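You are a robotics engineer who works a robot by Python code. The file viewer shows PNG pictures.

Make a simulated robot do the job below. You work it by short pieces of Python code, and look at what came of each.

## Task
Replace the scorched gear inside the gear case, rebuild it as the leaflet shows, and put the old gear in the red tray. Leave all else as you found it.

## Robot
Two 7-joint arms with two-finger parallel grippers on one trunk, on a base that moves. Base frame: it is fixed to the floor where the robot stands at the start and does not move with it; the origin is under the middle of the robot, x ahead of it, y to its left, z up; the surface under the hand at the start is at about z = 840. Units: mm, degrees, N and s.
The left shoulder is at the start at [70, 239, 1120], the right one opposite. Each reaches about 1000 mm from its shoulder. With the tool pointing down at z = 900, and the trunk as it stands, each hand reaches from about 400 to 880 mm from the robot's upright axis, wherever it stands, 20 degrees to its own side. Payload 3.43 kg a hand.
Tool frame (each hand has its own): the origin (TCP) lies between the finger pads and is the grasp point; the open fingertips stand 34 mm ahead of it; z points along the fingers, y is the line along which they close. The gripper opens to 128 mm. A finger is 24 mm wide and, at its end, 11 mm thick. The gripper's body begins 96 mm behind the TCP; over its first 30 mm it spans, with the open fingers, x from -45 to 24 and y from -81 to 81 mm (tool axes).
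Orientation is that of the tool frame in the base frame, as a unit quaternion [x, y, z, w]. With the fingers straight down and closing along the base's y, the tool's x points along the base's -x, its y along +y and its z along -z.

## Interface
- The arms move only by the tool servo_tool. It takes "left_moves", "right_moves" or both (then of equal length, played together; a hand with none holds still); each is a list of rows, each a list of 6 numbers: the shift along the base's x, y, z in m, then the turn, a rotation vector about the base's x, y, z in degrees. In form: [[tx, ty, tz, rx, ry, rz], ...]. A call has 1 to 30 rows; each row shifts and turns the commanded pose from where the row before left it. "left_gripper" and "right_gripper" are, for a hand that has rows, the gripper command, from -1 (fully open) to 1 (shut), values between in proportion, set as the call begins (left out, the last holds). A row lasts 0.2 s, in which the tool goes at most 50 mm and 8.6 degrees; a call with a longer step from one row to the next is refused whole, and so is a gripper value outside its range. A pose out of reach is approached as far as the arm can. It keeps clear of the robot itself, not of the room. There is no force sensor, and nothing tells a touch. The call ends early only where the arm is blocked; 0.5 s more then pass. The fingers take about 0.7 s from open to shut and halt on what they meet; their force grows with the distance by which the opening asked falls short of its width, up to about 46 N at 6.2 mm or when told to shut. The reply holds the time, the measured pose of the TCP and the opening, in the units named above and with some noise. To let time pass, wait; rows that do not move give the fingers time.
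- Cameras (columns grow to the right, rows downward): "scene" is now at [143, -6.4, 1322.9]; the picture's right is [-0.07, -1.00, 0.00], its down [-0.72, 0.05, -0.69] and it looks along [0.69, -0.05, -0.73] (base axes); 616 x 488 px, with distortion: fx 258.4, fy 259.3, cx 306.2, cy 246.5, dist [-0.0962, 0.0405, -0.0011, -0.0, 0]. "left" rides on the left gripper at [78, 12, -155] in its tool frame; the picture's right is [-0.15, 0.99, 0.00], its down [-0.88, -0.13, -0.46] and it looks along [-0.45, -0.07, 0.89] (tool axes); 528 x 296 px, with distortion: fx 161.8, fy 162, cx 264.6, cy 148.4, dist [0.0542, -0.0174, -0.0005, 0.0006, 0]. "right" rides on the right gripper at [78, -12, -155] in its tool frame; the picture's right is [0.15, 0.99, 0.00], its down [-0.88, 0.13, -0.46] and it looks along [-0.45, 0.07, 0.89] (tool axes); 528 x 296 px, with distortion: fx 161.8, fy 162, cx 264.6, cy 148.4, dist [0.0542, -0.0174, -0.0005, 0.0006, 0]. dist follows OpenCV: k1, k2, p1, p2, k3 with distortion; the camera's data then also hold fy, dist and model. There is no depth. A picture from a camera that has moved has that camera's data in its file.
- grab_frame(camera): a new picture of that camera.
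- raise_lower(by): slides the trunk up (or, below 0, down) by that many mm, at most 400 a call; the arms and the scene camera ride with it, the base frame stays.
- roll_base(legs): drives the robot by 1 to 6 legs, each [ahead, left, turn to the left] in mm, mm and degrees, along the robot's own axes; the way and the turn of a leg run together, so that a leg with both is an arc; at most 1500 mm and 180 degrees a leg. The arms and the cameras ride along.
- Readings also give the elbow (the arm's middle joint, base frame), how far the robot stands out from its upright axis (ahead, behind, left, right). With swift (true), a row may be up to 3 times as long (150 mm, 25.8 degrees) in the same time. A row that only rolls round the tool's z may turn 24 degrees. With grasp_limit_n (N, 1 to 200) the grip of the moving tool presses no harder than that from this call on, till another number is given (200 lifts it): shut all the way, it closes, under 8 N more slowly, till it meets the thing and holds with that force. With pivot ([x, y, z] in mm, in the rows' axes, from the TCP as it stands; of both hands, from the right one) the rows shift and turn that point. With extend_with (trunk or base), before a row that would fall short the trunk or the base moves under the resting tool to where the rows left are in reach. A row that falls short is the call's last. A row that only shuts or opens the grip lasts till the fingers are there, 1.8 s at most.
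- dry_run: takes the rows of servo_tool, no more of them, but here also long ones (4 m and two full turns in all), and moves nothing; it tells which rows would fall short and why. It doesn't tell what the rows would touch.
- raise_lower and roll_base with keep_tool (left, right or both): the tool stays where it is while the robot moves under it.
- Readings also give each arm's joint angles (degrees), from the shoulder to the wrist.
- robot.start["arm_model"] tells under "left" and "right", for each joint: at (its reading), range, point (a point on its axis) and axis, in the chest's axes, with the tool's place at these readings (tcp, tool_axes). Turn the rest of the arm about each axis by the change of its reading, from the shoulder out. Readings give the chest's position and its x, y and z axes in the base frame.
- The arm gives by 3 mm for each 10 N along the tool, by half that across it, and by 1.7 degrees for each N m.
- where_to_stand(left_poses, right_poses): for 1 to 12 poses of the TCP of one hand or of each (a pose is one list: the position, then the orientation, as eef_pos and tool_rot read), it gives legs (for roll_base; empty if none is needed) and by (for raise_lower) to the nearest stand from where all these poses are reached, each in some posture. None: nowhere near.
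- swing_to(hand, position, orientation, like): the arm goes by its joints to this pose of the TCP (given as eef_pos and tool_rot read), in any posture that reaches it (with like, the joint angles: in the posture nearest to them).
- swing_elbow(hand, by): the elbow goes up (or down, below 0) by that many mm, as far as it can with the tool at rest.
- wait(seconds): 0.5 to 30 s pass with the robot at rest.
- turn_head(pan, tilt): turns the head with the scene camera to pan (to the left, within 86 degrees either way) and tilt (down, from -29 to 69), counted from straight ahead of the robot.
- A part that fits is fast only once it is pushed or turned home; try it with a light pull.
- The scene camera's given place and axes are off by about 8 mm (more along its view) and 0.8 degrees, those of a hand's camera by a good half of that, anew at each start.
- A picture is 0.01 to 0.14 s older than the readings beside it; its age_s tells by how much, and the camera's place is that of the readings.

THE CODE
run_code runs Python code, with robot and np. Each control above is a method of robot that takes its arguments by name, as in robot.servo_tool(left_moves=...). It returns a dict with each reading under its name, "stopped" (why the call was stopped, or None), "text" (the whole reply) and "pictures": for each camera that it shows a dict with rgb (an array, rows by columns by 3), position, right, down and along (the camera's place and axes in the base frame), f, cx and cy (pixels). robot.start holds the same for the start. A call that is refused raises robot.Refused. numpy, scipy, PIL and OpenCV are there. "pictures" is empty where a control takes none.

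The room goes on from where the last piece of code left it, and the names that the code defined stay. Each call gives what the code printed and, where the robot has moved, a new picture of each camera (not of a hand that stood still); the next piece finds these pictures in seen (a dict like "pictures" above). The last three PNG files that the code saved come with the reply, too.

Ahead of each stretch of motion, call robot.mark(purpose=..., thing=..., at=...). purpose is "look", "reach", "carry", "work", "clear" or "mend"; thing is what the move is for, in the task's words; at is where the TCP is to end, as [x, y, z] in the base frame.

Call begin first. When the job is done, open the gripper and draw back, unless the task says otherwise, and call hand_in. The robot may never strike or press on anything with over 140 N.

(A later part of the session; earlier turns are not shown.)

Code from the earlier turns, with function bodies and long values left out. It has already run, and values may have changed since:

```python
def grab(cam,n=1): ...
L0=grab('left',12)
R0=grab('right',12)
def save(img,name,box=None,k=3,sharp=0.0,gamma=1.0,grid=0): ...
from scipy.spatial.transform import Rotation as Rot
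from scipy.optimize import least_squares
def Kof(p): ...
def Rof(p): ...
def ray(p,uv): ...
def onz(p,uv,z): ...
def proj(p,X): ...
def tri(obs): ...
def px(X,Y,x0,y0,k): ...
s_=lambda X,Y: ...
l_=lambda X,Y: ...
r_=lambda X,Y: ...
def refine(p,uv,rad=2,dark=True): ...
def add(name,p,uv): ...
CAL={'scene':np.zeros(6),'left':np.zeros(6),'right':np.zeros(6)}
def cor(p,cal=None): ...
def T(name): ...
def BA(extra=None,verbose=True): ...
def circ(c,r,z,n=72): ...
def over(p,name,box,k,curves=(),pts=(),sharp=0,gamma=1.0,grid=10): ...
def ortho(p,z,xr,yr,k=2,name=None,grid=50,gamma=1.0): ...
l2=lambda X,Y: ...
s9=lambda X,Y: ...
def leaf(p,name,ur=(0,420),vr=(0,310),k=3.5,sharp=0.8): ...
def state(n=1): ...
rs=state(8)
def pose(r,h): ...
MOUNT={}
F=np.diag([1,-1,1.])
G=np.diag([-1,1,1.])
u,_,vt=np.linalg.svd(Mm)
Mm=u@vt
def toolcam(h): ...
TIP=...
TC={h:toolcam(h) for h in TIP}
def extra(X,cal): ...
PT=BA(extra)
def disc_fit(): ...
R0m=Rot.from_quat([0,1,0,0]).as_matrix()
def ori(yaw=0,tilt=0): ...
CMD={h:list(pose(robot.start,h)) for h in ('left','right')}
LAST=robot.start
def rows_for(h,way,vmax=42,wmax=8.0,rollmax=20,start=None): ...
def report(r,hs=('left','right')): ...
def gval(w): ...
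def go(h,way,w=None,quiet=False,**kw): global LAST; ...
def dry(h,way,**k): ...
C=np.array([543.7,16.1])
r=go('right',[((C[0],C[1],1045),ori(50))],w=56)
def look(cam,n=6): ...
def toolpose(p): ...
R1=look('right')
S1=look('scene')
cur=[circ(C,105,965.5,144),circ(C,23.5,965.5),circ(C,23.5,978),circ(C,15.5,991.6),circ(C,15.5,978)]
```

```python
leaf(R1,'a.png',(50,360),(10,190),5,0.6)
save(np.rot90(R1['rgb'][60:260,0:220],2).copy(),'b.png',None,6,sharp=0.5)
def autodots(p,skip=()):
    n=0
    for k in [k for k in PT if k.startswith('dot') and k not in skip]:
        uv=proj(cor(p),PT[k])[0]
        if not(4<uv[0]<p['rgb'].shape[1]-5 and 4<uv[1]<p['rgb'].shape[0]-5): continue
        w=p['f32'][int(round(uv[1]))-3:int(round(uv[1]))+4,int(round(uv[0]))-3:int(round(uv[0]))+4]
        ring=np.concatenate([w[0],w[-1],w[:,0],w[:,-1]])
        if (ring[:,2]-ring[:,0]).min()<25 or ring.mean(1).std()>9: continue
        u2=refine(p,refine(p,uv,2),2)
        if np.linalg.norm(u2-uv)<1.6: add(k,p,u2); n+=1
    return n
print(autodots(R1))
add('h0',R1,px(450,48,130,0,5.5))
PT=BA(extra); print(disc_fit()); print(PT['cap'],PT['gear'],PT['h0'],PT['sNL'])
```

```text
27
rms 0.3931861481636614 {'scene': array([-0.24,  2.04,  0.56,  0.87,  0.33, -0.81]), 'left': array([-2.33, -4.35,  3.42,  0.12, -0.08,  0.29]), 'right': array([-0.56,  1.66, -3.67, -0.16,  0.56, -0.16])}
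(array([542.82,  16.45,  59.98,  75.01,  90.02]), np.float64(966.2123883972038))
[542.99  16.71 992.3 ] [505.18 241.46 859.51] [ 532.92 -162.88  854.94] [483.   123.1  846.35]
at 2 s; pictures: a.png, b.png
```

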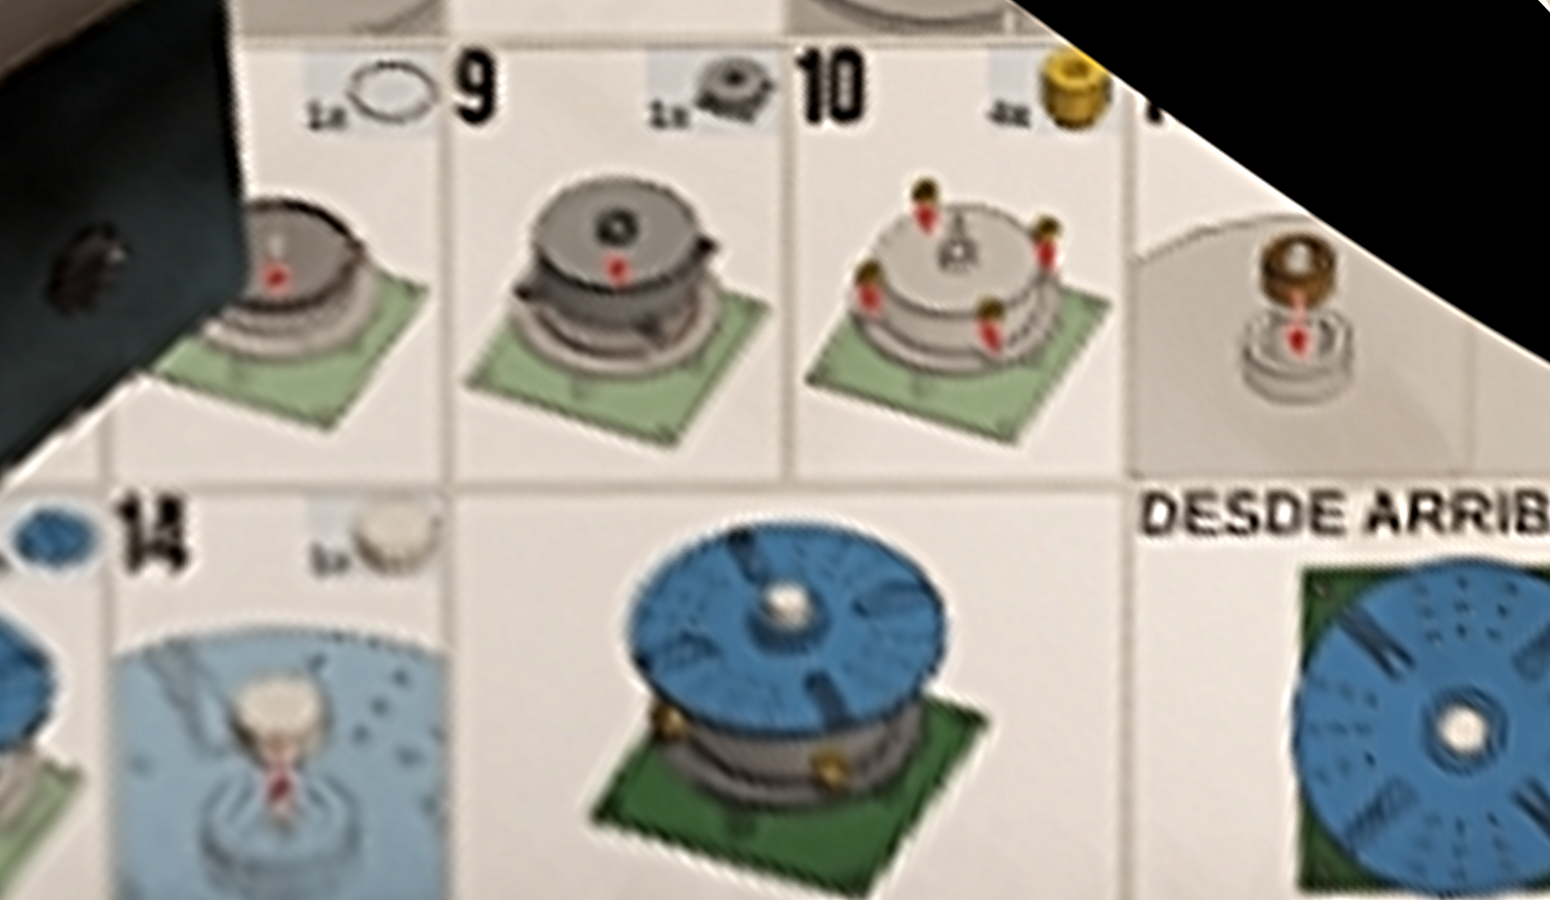

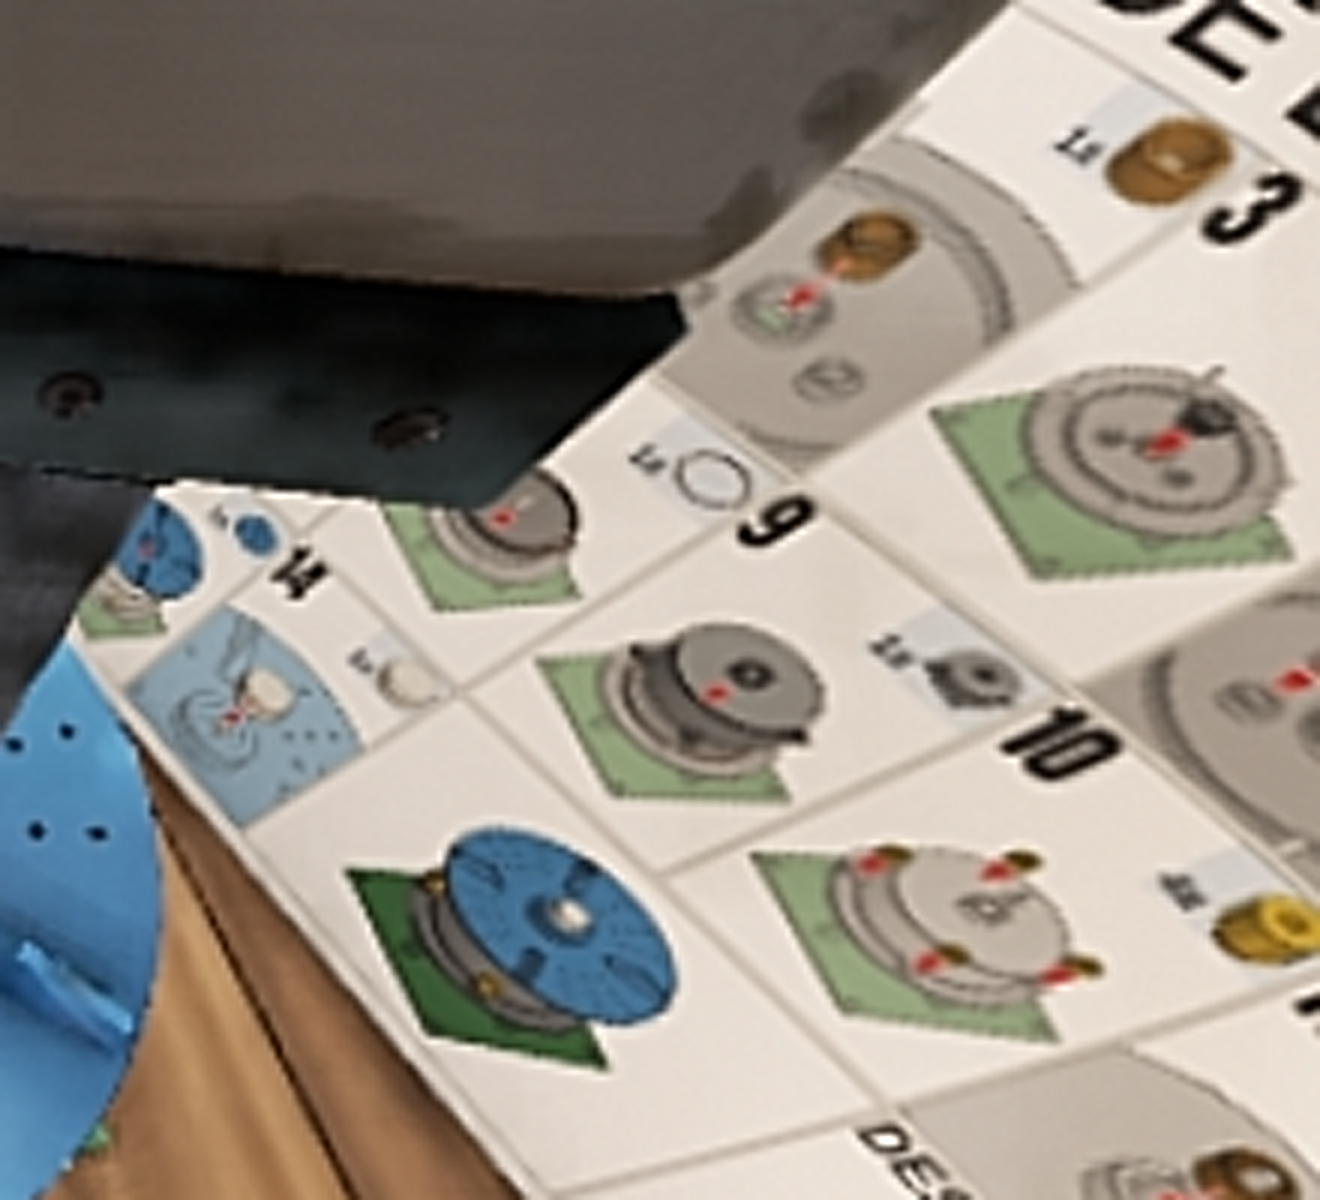

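```python
C=np.array([542.8,16.5])
def sync(h,p=None):
    t,R=pose(LAST,h)
    if p is None: p=look(h,1)
    t2,R2=toolpose(p); CMD[h][0]=(t+t2)/2
def grip(h,w,lim=None,quiet=False):
    global LAST
    kw={} if lim is None else {'grasp_limit_n':lim}
    r=robot.servo_tool(**{h+'_moves':[[0]*6],h+'_gripper':gval(w)},**kw); LAST=r
    if not quiet: report(r,(h,))
    return r
def rel(h,dz=0,dx=0,dy=0): return CMD[h][0]+np.array([dx,dy,dz],float)
sync('right',R1)
r=go('right',[((C[0],C[1],1015.5),None,16)])
r=grip('right',0)
print(toolpose(r['pictures']['right']|{'cam':'right'})[0])
G={'cap':(CMD['right'][0].copy(),50)}
R2=look('right',4); S2=look('scene',4)
robot.mark(purpose='work',thing='white cap of the gear case',at=[C[0],C[1],1021])
r=go('right',[(rel('right',5),None,2.5)])
print(toolpose(r['pictures']['right']|{'cam':'right'})[0])
R3=look('right',4); S3=look('scene',4)
save(np.hstack([R2['rgb'][80:170,210:320],R3['rgb'][80:170,210:320]]),'a.png',None,7)
save(np.hstack([S2['rgb'][180:260,240:320],S3['rgb'][180:260,240:320]]),'b.png',None,9)
```

```text
right at [ 544.2   16.9 1015.7] err [1.4 0.4 0.2] rot err [-0.05  0.1   0.05] open 56.0 J [101, 14, -83, 99, -78, 98, -144] stop None t 3.8
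right at [ 544.4   17.  1015.7] err [1.6 0.5 0.2] rot err [-0.15  0.06 -0.05] open 46.2 J [101, 14, -83, 99, -78, 98, -144] stop None t 4.8
Traceback (most recent call last):
  File "code11", line 17, in <module>
    print(toolpose(r['pictures']['right']|{'cam':'right'})[0])
                   ~~~~~~~~~~~~~^^^^^^^^^
KeyError: 'right'
at 5 s; pictures: scene, right
```

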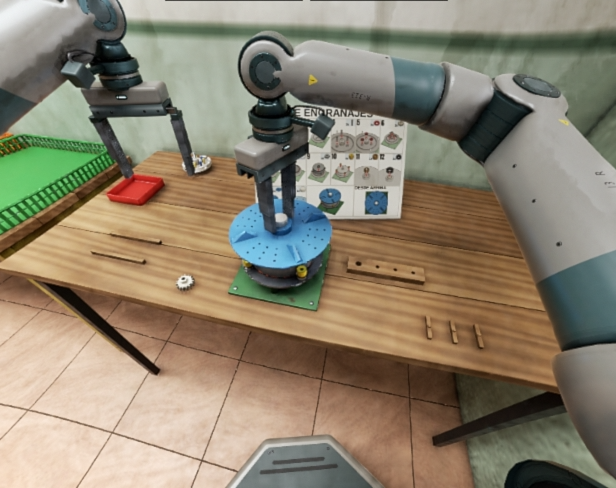

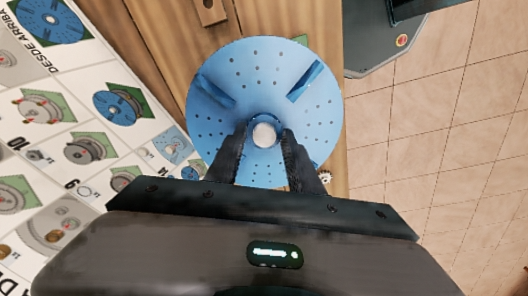

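```python
R2=look('right',6); S2=look('scene',6)
t,R=toolpose(R2); print(t, LAST['text'])
def fingers(t,R,w):
    cur=[]
    for sy in (-1,1):
        q=np.array([[11,w/2,-20],[11,w/2,34],[-11,w/2,34],[-11,w/2,-20]],float)*[1,sy,1]
        cur.append(t+np.concatenate([np.linspace(q[i],q[i+1],25) for i in range(3)])@R.T)
    return np.concatenate(cur)
cur=[circ(C,105,966.2,144),circ(C,23.5,966.2),circ(C,23.5,980),circ(C,15,992.3),circ(C,15,980),fingers(t,R,46.2)]
over(S2,'a.png',(250,195,310,250),20,cur)
over(R2,'b.png',(225,100,305,165),16,cur)
over(L0,'c.png',(5,30,90,95),16,cur[:5])
```

```text
[ 542.77   17.14 1015.72] time: 4.8
left_eef_pos: [665.6, 278.1, 1064.4]
left_tool_rot: [-0.001, 1.0, 0.0, -0.001]
left_opening: 128.1
left_joint angles: [94.4, 37.4, -67.3, 82.9, 90.4, -115.5, 46.3]
left_elbow: [428.4, 476.7, 1158.4]
right_eef_pos: [544.4, 17.0, 1015.7]
right_tool_rot: [-0.422, 0.906, -0.001, -0.001]
right_opening: 46.2
right_joint angles: [100.6, 14.2, -82.7, 99.0, -78.4, 98.1, -143.7]
right_elbow: [486.7, -313.4, 1199.9]
right joints allow a turn about the tool's z of: [360.0, -30.0]
trunk travel left (down, up): [-600.0, 340.0]
robot x, y, heading: [1.4, -0.7, -0.0]
stands out: [724.0, 299.0, 562.0, 375.0]
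chest position: [6.0, 0.7, 1117.7]
chest axes: [[1.0, 0.0, -0.0047], [0.0, 1.0, -0.001], [0.0047, 0.001, 1.0]]
head pan, tilt: [-4.2, 46.3]
at 5 s; pictures: a.png, b.png, c.png
```

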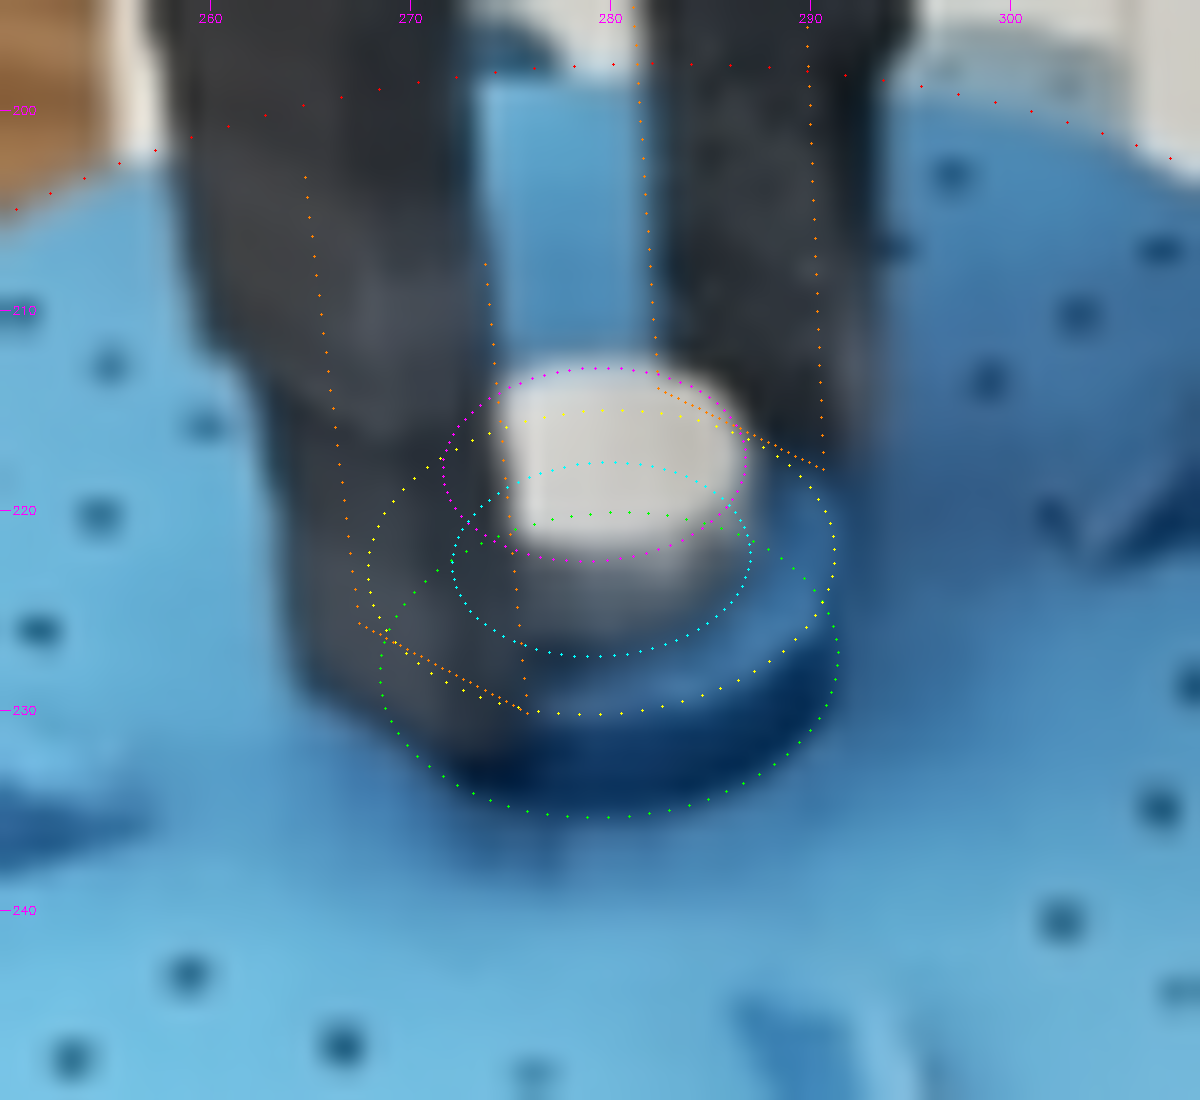

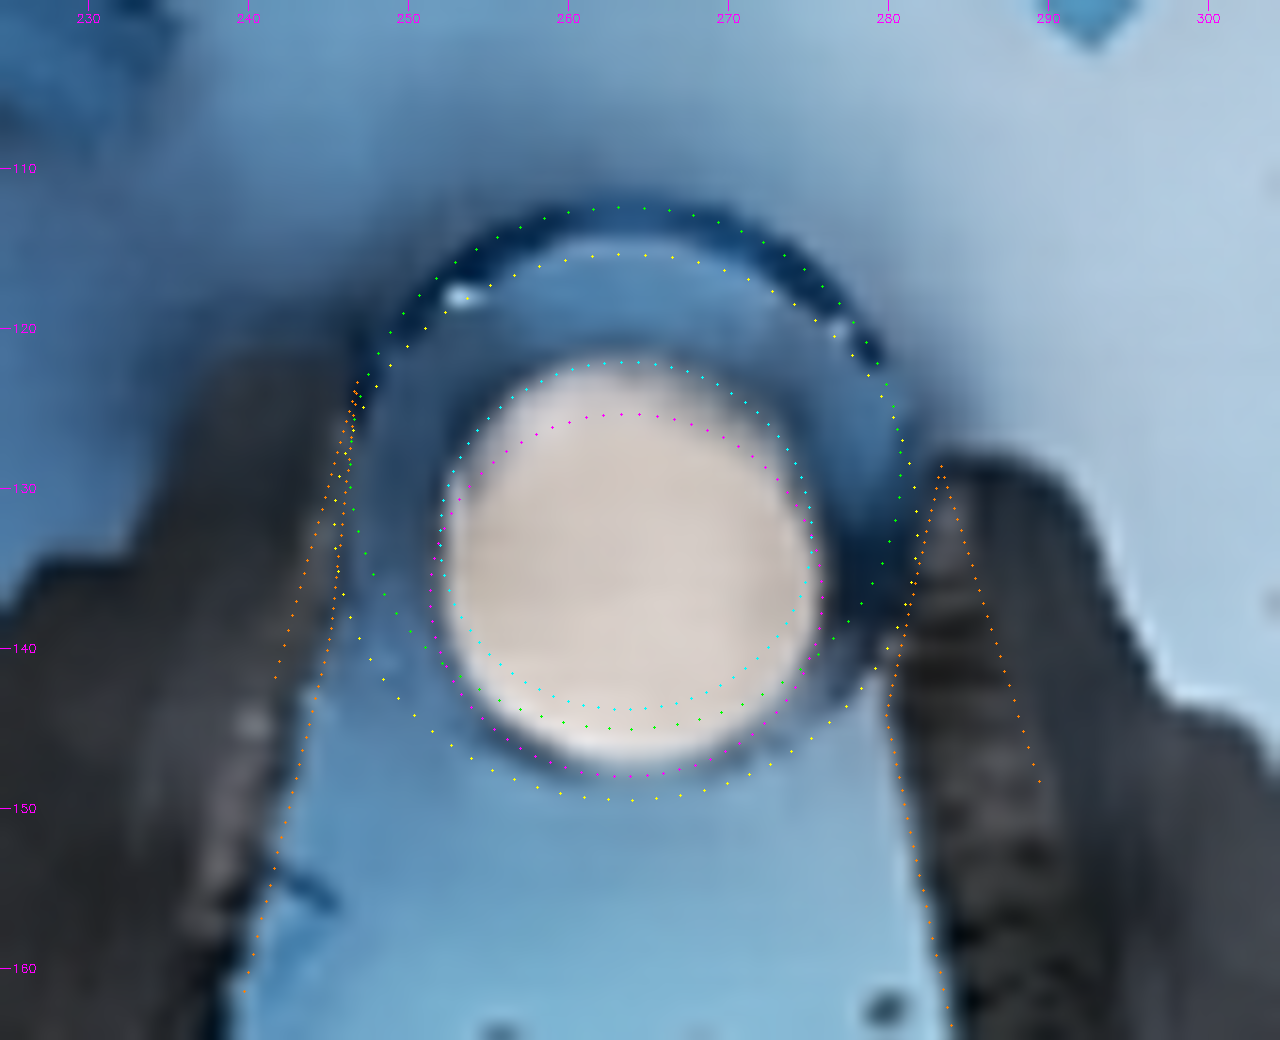

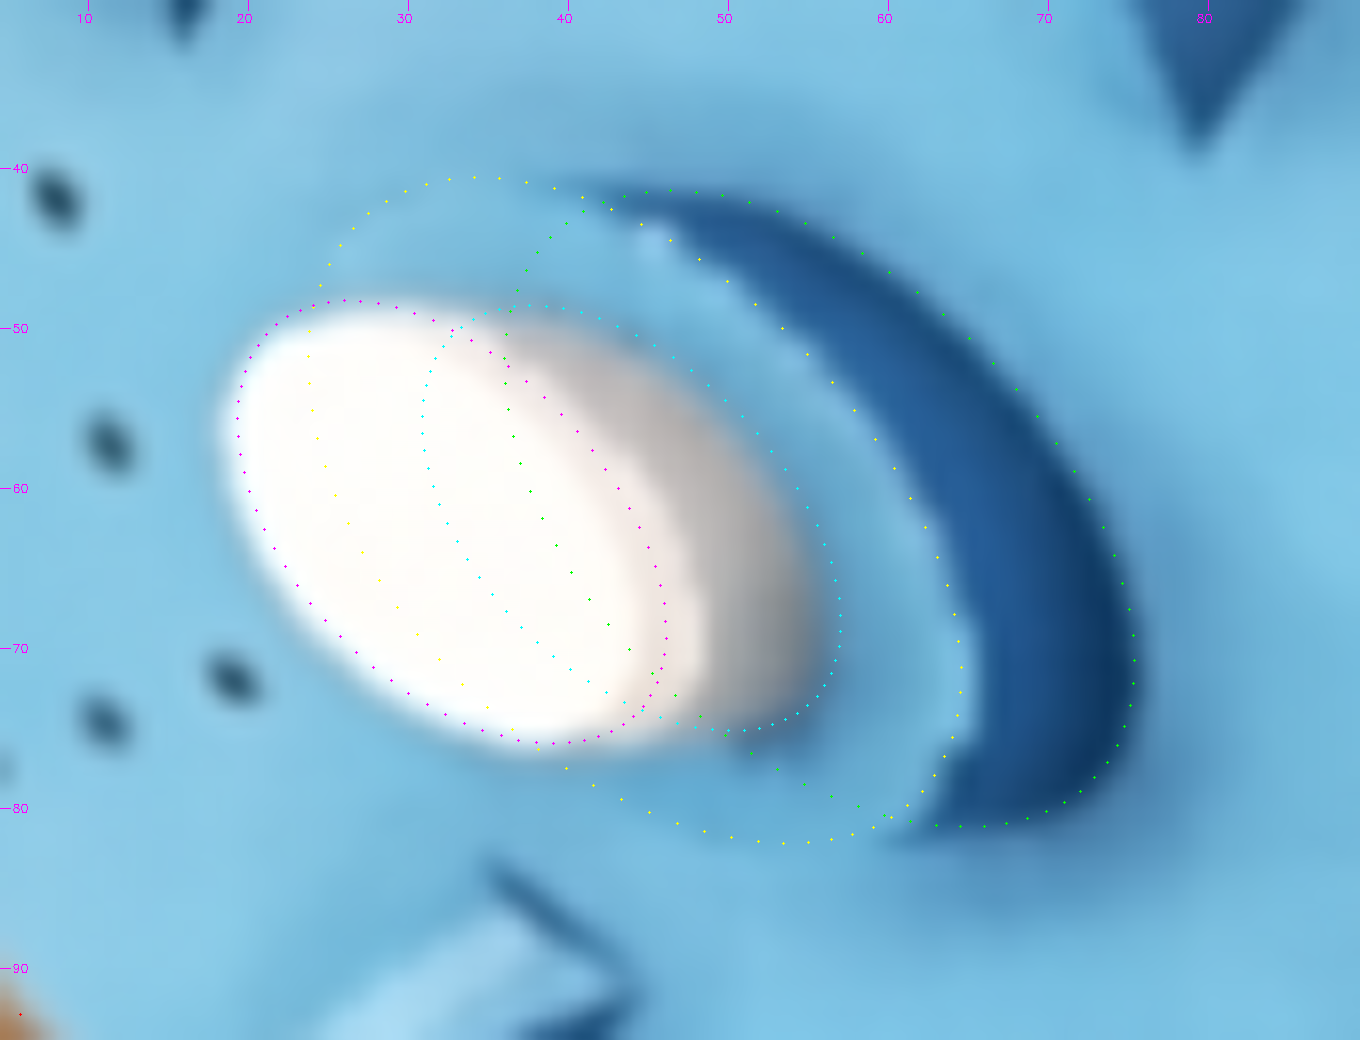

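```python
def tp(h):
    return toolpose(look(h,1))
def where(h):
    t,R=tp(h); e=Rot.from_matrix(R@CMD[h][1].T).as_rotvec(degrees=True)
    print(h,'cam-pose',t,'err',t-CMD[h][0],'rot',e,'open',LAST[h+'_opening'],'t',LAST['time'],LAST['stopped'] or ''); return t
robot.mark(purpose='mend',thing='white cap of the gear case',at=[C[0],C[1],1019])
grip('right',52,quiet=True)
go('right',[(rel('right',3.5),None)],quiet=True); where('right')
grip('right',0); where('right')
R3=look('right',4); S3=look('scene',4)
save(np.hstack([R2['rgb'][80:170,210:320],R3['rgb'][80:170,210:320]]),'a.png',None,7)
save(np.hstack([S2['rgb'][180:260,240:320],S3['rgb'][180:260,240:320]]),'b.png',None,9)
```

```text
right cam-pose [ 543.35   16.7  1020.74] err [0.55 0.2  1.74] rot [0.24 0.06 0.11] open 51.5 t 5.9 
right at [ 544.8   16.9 1019.9] err [2.  0.4 0.9] rot err [0.21 0.1  0.05] open 27.8 J [101, 14, -82, 99, -78, 98, -144] stop None t 6.4
right cam-pose [ 543.54   16.79 1020.8 ] err [0.74 0.29 1.8 ] rot [0.16 0.13 0.12] open 27.8 t 6.4
at 6 s; pictures: scene, right, a.png, b.png
```

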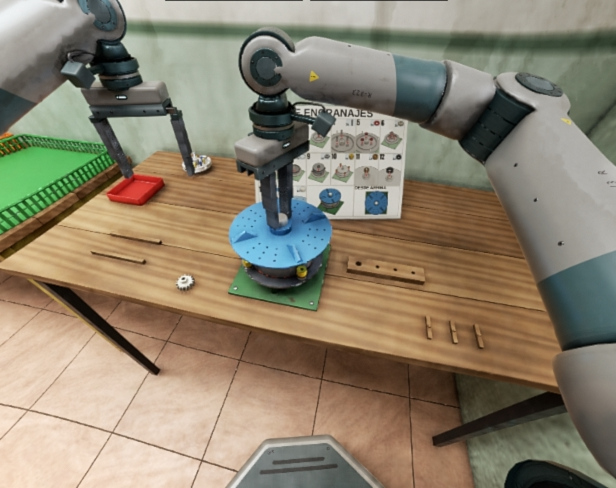

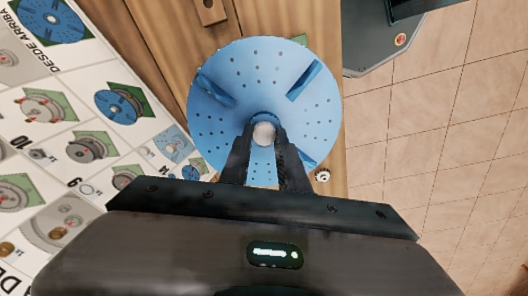

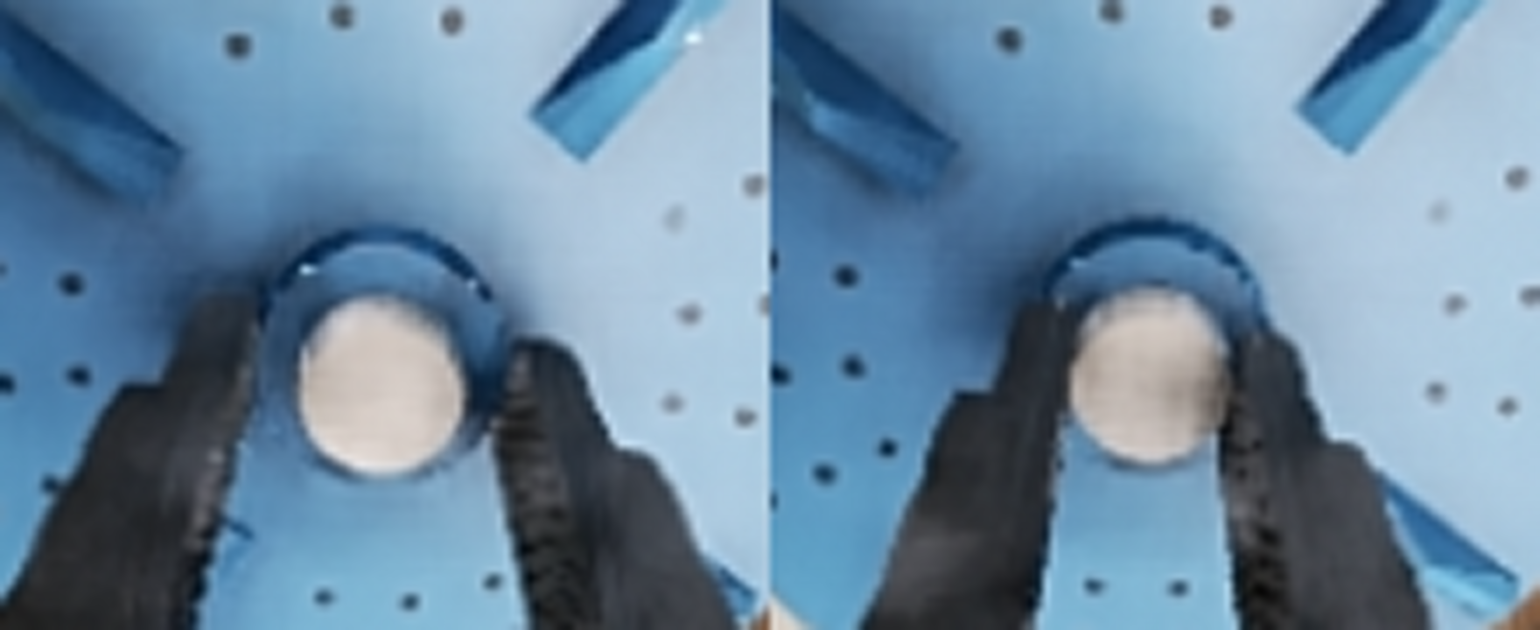

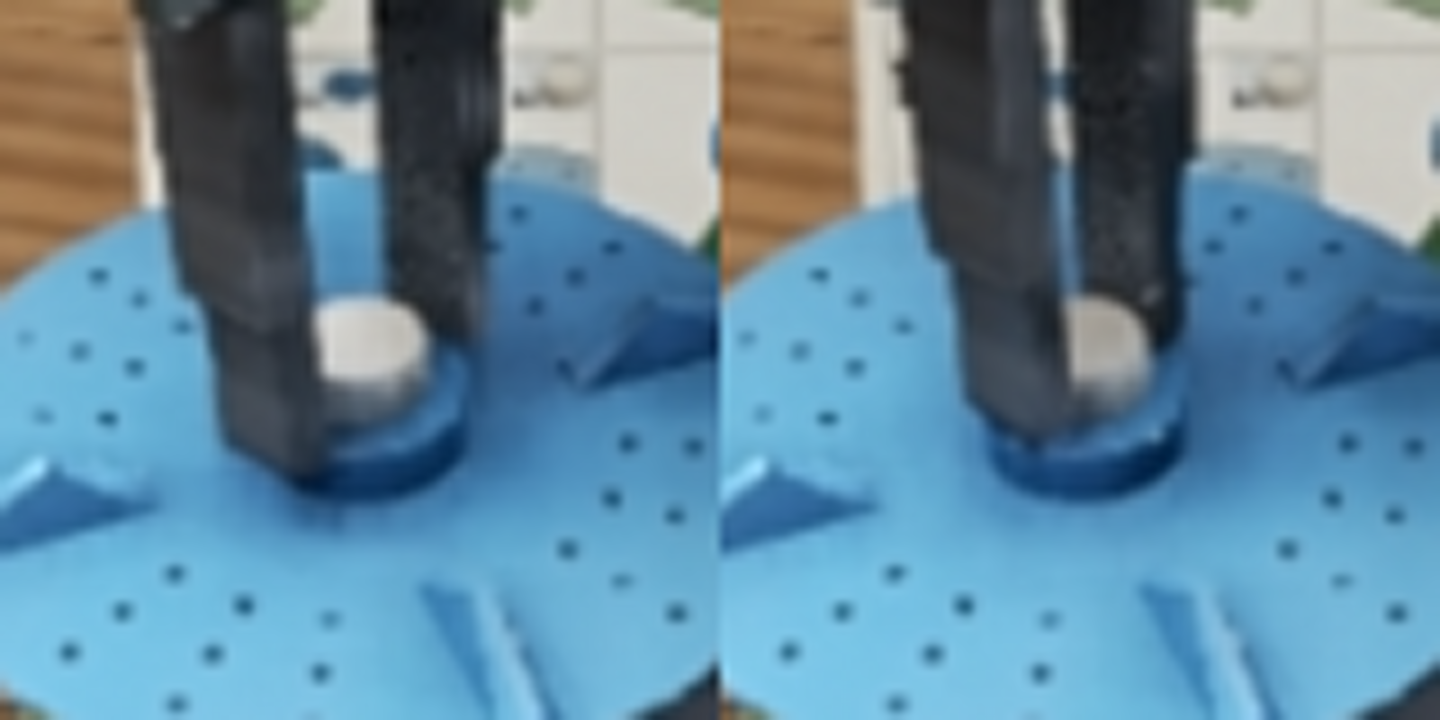

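```python
G={'cap':(tp('right')[0].copy(),50)}
robot.mark(purpose='work',thing='white cap of the gear case',at=[C[0],C[1],1026])
r=go('right',[(rel('right',5),None,2.5)]); where('right')
R4=look('right',4); S4=look('scene',4)
def side(ps,box,name,k,**kw):
    save(np.hstack([p['rgb'][box[1]:box[3],box[0]:box[2]] for p in ps]),name,None,k,**kw)
side([R3,R4],(210,80,320,170),'a.png',7); side([S3,S4],(240,180,320,260),'b.png',9)
```

```text
right at [ 544.3   16.1 1022.8] err [ 1.5 -0.4 -1.2] rot err [0.31 0.15 0.05] open 27.8 J [101, 14, -82, 99, -78, 98, -144] stop None t 7.2
right cam-pose [ 545.03   17.56 1023.3 ] err [ 2.23  1.06 -0.7 ] rot [0.21 0.2  0.06] open 27.8 t 7.2
at 7 s; pictures: scene, right, a.png, b.png
```

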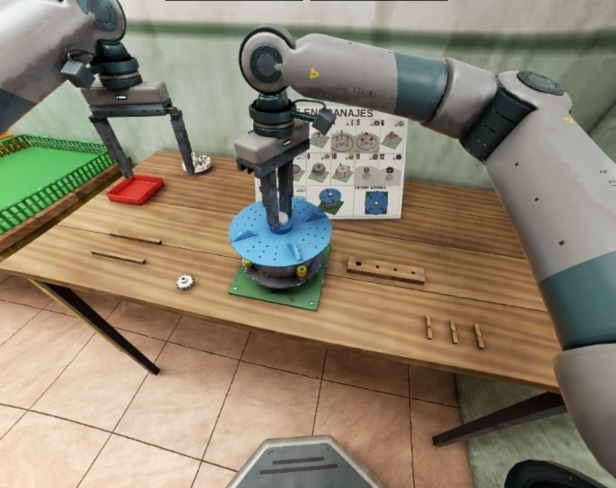

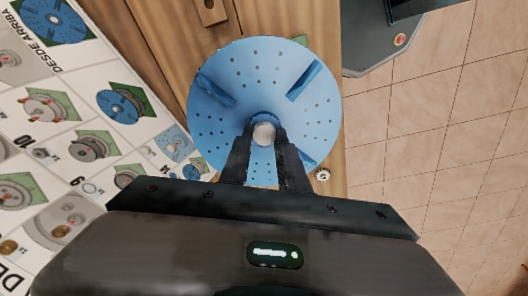

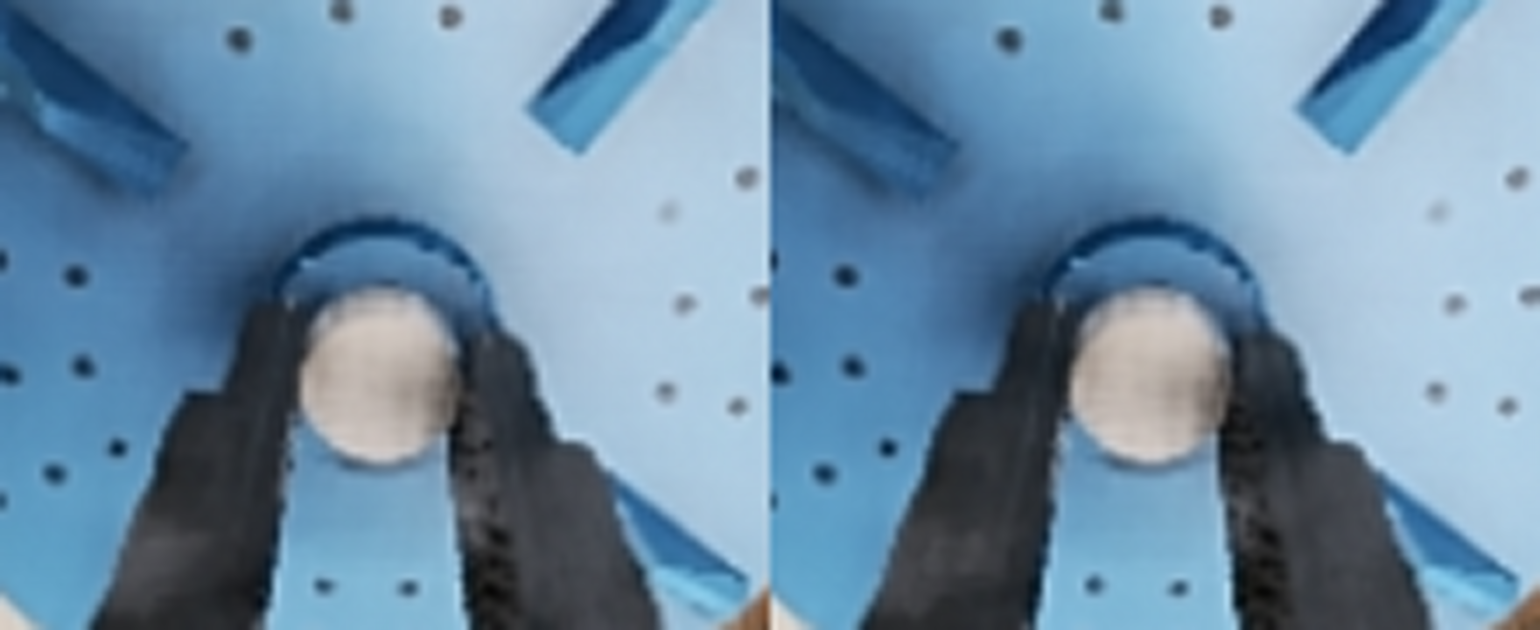

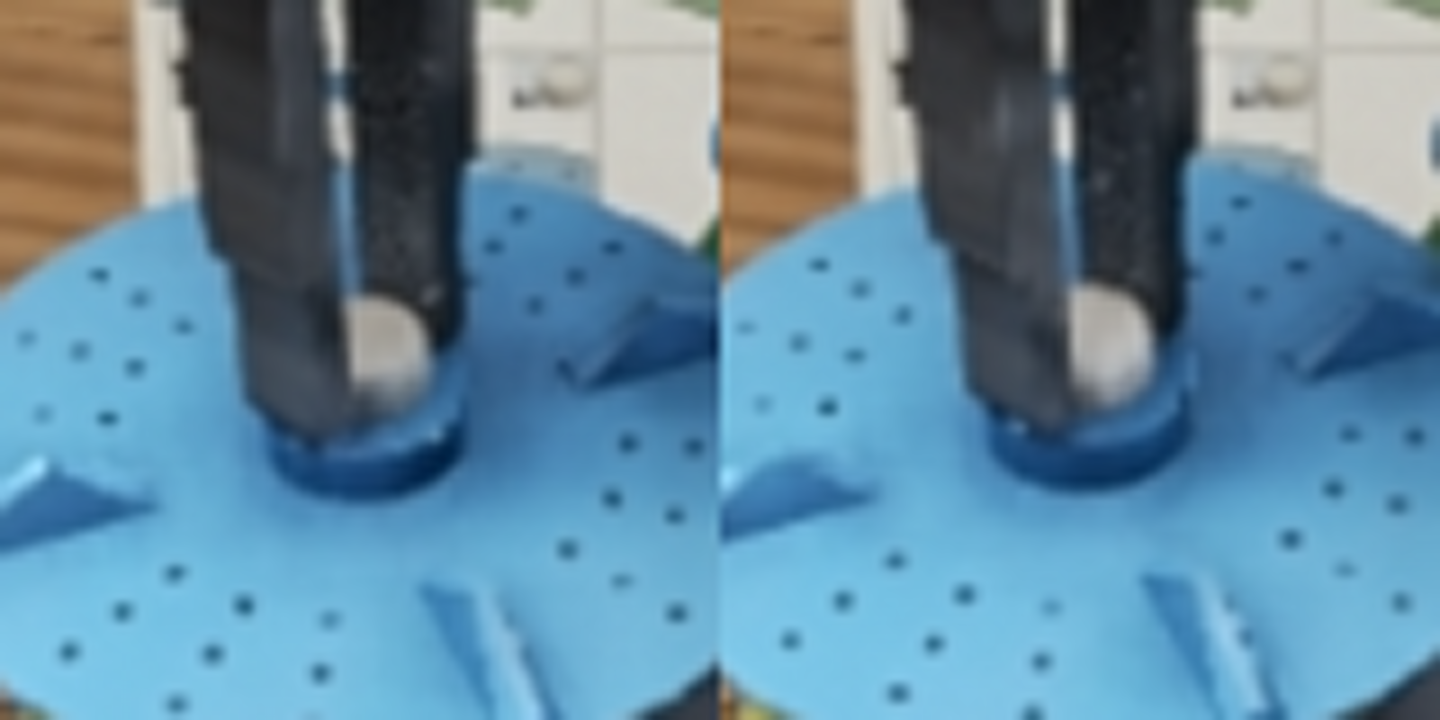

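```python
r=go('right',[(rel('right',5),None,2.5)]); where('right')
R5=look('right',4); S5=look('scene',4)
side([R4,R5],(210,80,320,170),'a.png',7); side([S4,S5],(220,185,340,315),'b.png',6)
```

```text
right at [ 543.8   15.2 1030.8] err [ 1.  -1.3  1.8] rot err [ 0.26 -0.01  0.05] open 27.8 J [102, 14, -82, 98, -77, 99, -144] stop None t 8.0
right cam-pose [ 543.85   15.22 1030.29] err [ 1.05 -1.28  1.29] rot [0.31 0.24 0.04] open 27.8 t 8.0
at 8 s; pictures: scene, right, a.png, b.png
```

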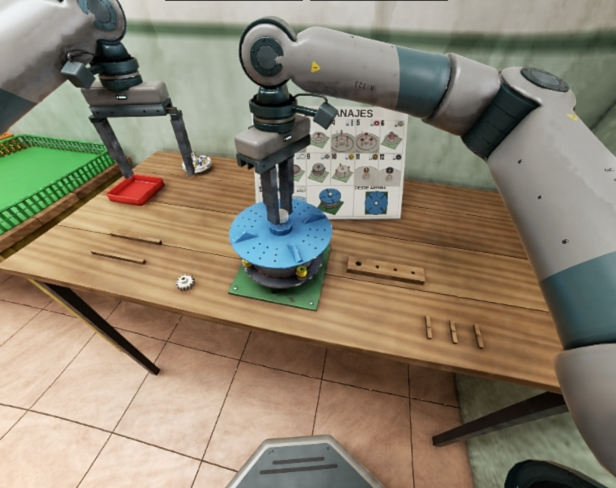

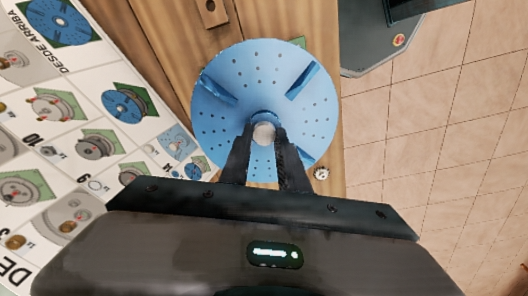

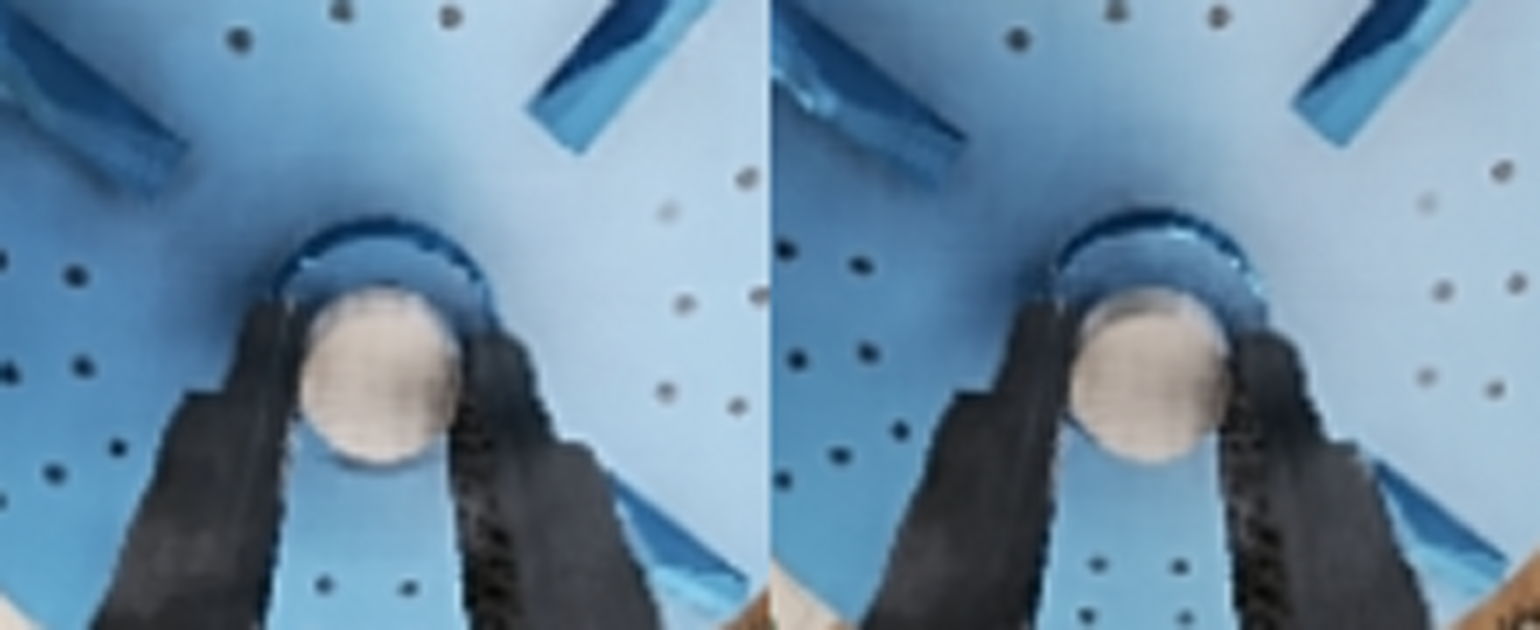

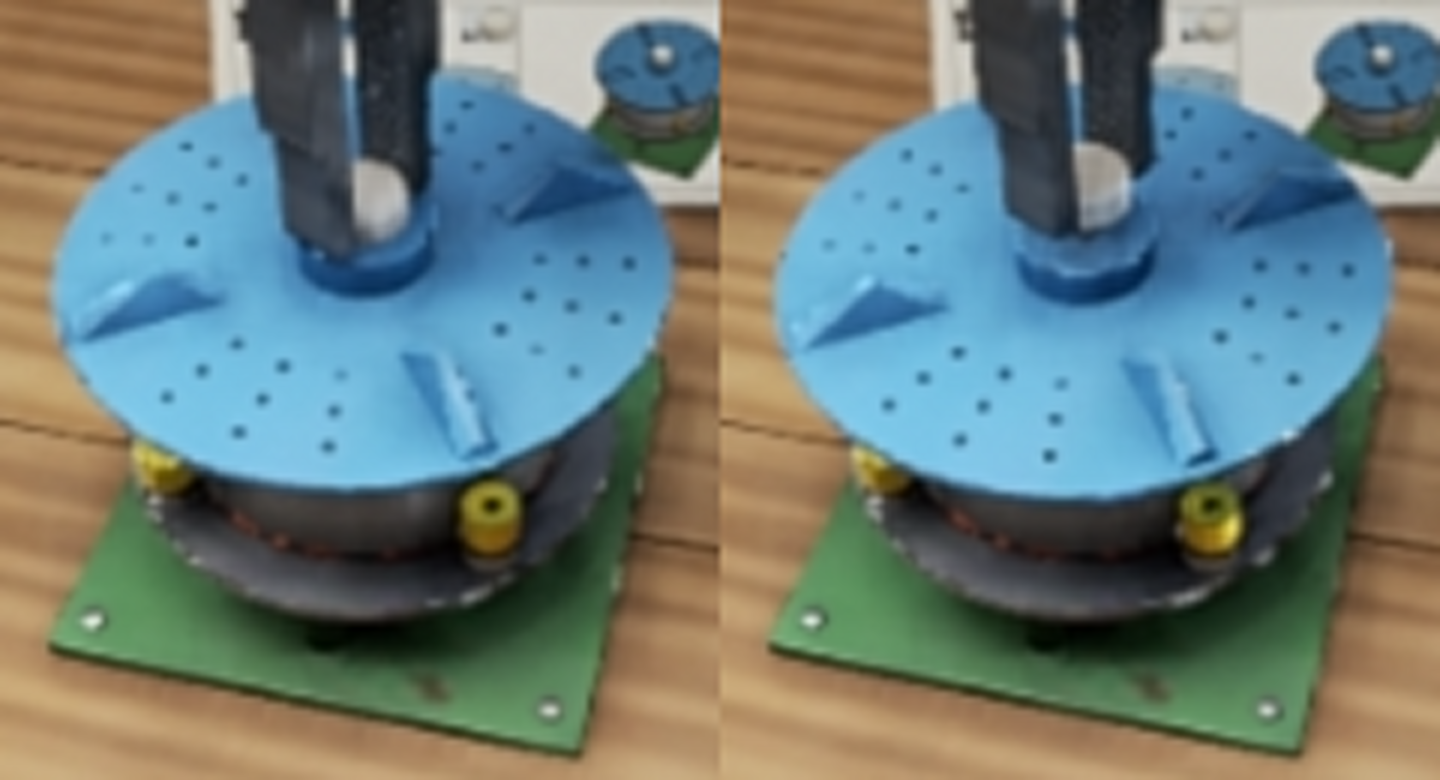

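```python
robot.mark(purpose='carry',thing='white cap of the gear case',at=[620,-185,885])
r=go('right',[(rel('right',26),None,13),((585,-75,1052),None),((612,-160,1005),None),((620,-185,945),None),((620,-185,910),None,20)]); where('right')
R6=look('right',6); S6=look('scene',6); L6=look('left',6)
print(toolpose(L6)[0],toolpose(L0)[0])
t,R=toolpose(R6)
cur=[circ(t,15,t[2]-27.8),circ(t,15,t[2]-40),circ(t,15,841),fingers(t,R,27.8)]
over(S6,'a.png',(330,200,400,270),14,cur)
save(S6,'b.png',(250,195,310,250),14,grid=10)
save(L6,'c.png',(0,20,110,110),10,grid=10)
```

```text
right at [ 620.9 -183.   908.6] err [ 0.9  2.  -1.4] rot err [-0.06 -0.15  0.05] open 27.8 J [90, 36, -86, 100, -90, 94, -167] stop None t 11.5
right cam-pose [ 620.94 -182.29  908.76] err [ 0.94  2.71 -1.24] rot [-0.21 -0.15  0.02] open 27.8 t 11.5 
[ 664.08  277.5  1065.99] [ 665.24  278.67 1065.46]
at 11 s; pictures: scene, right, a.png, b.png, c.png
```

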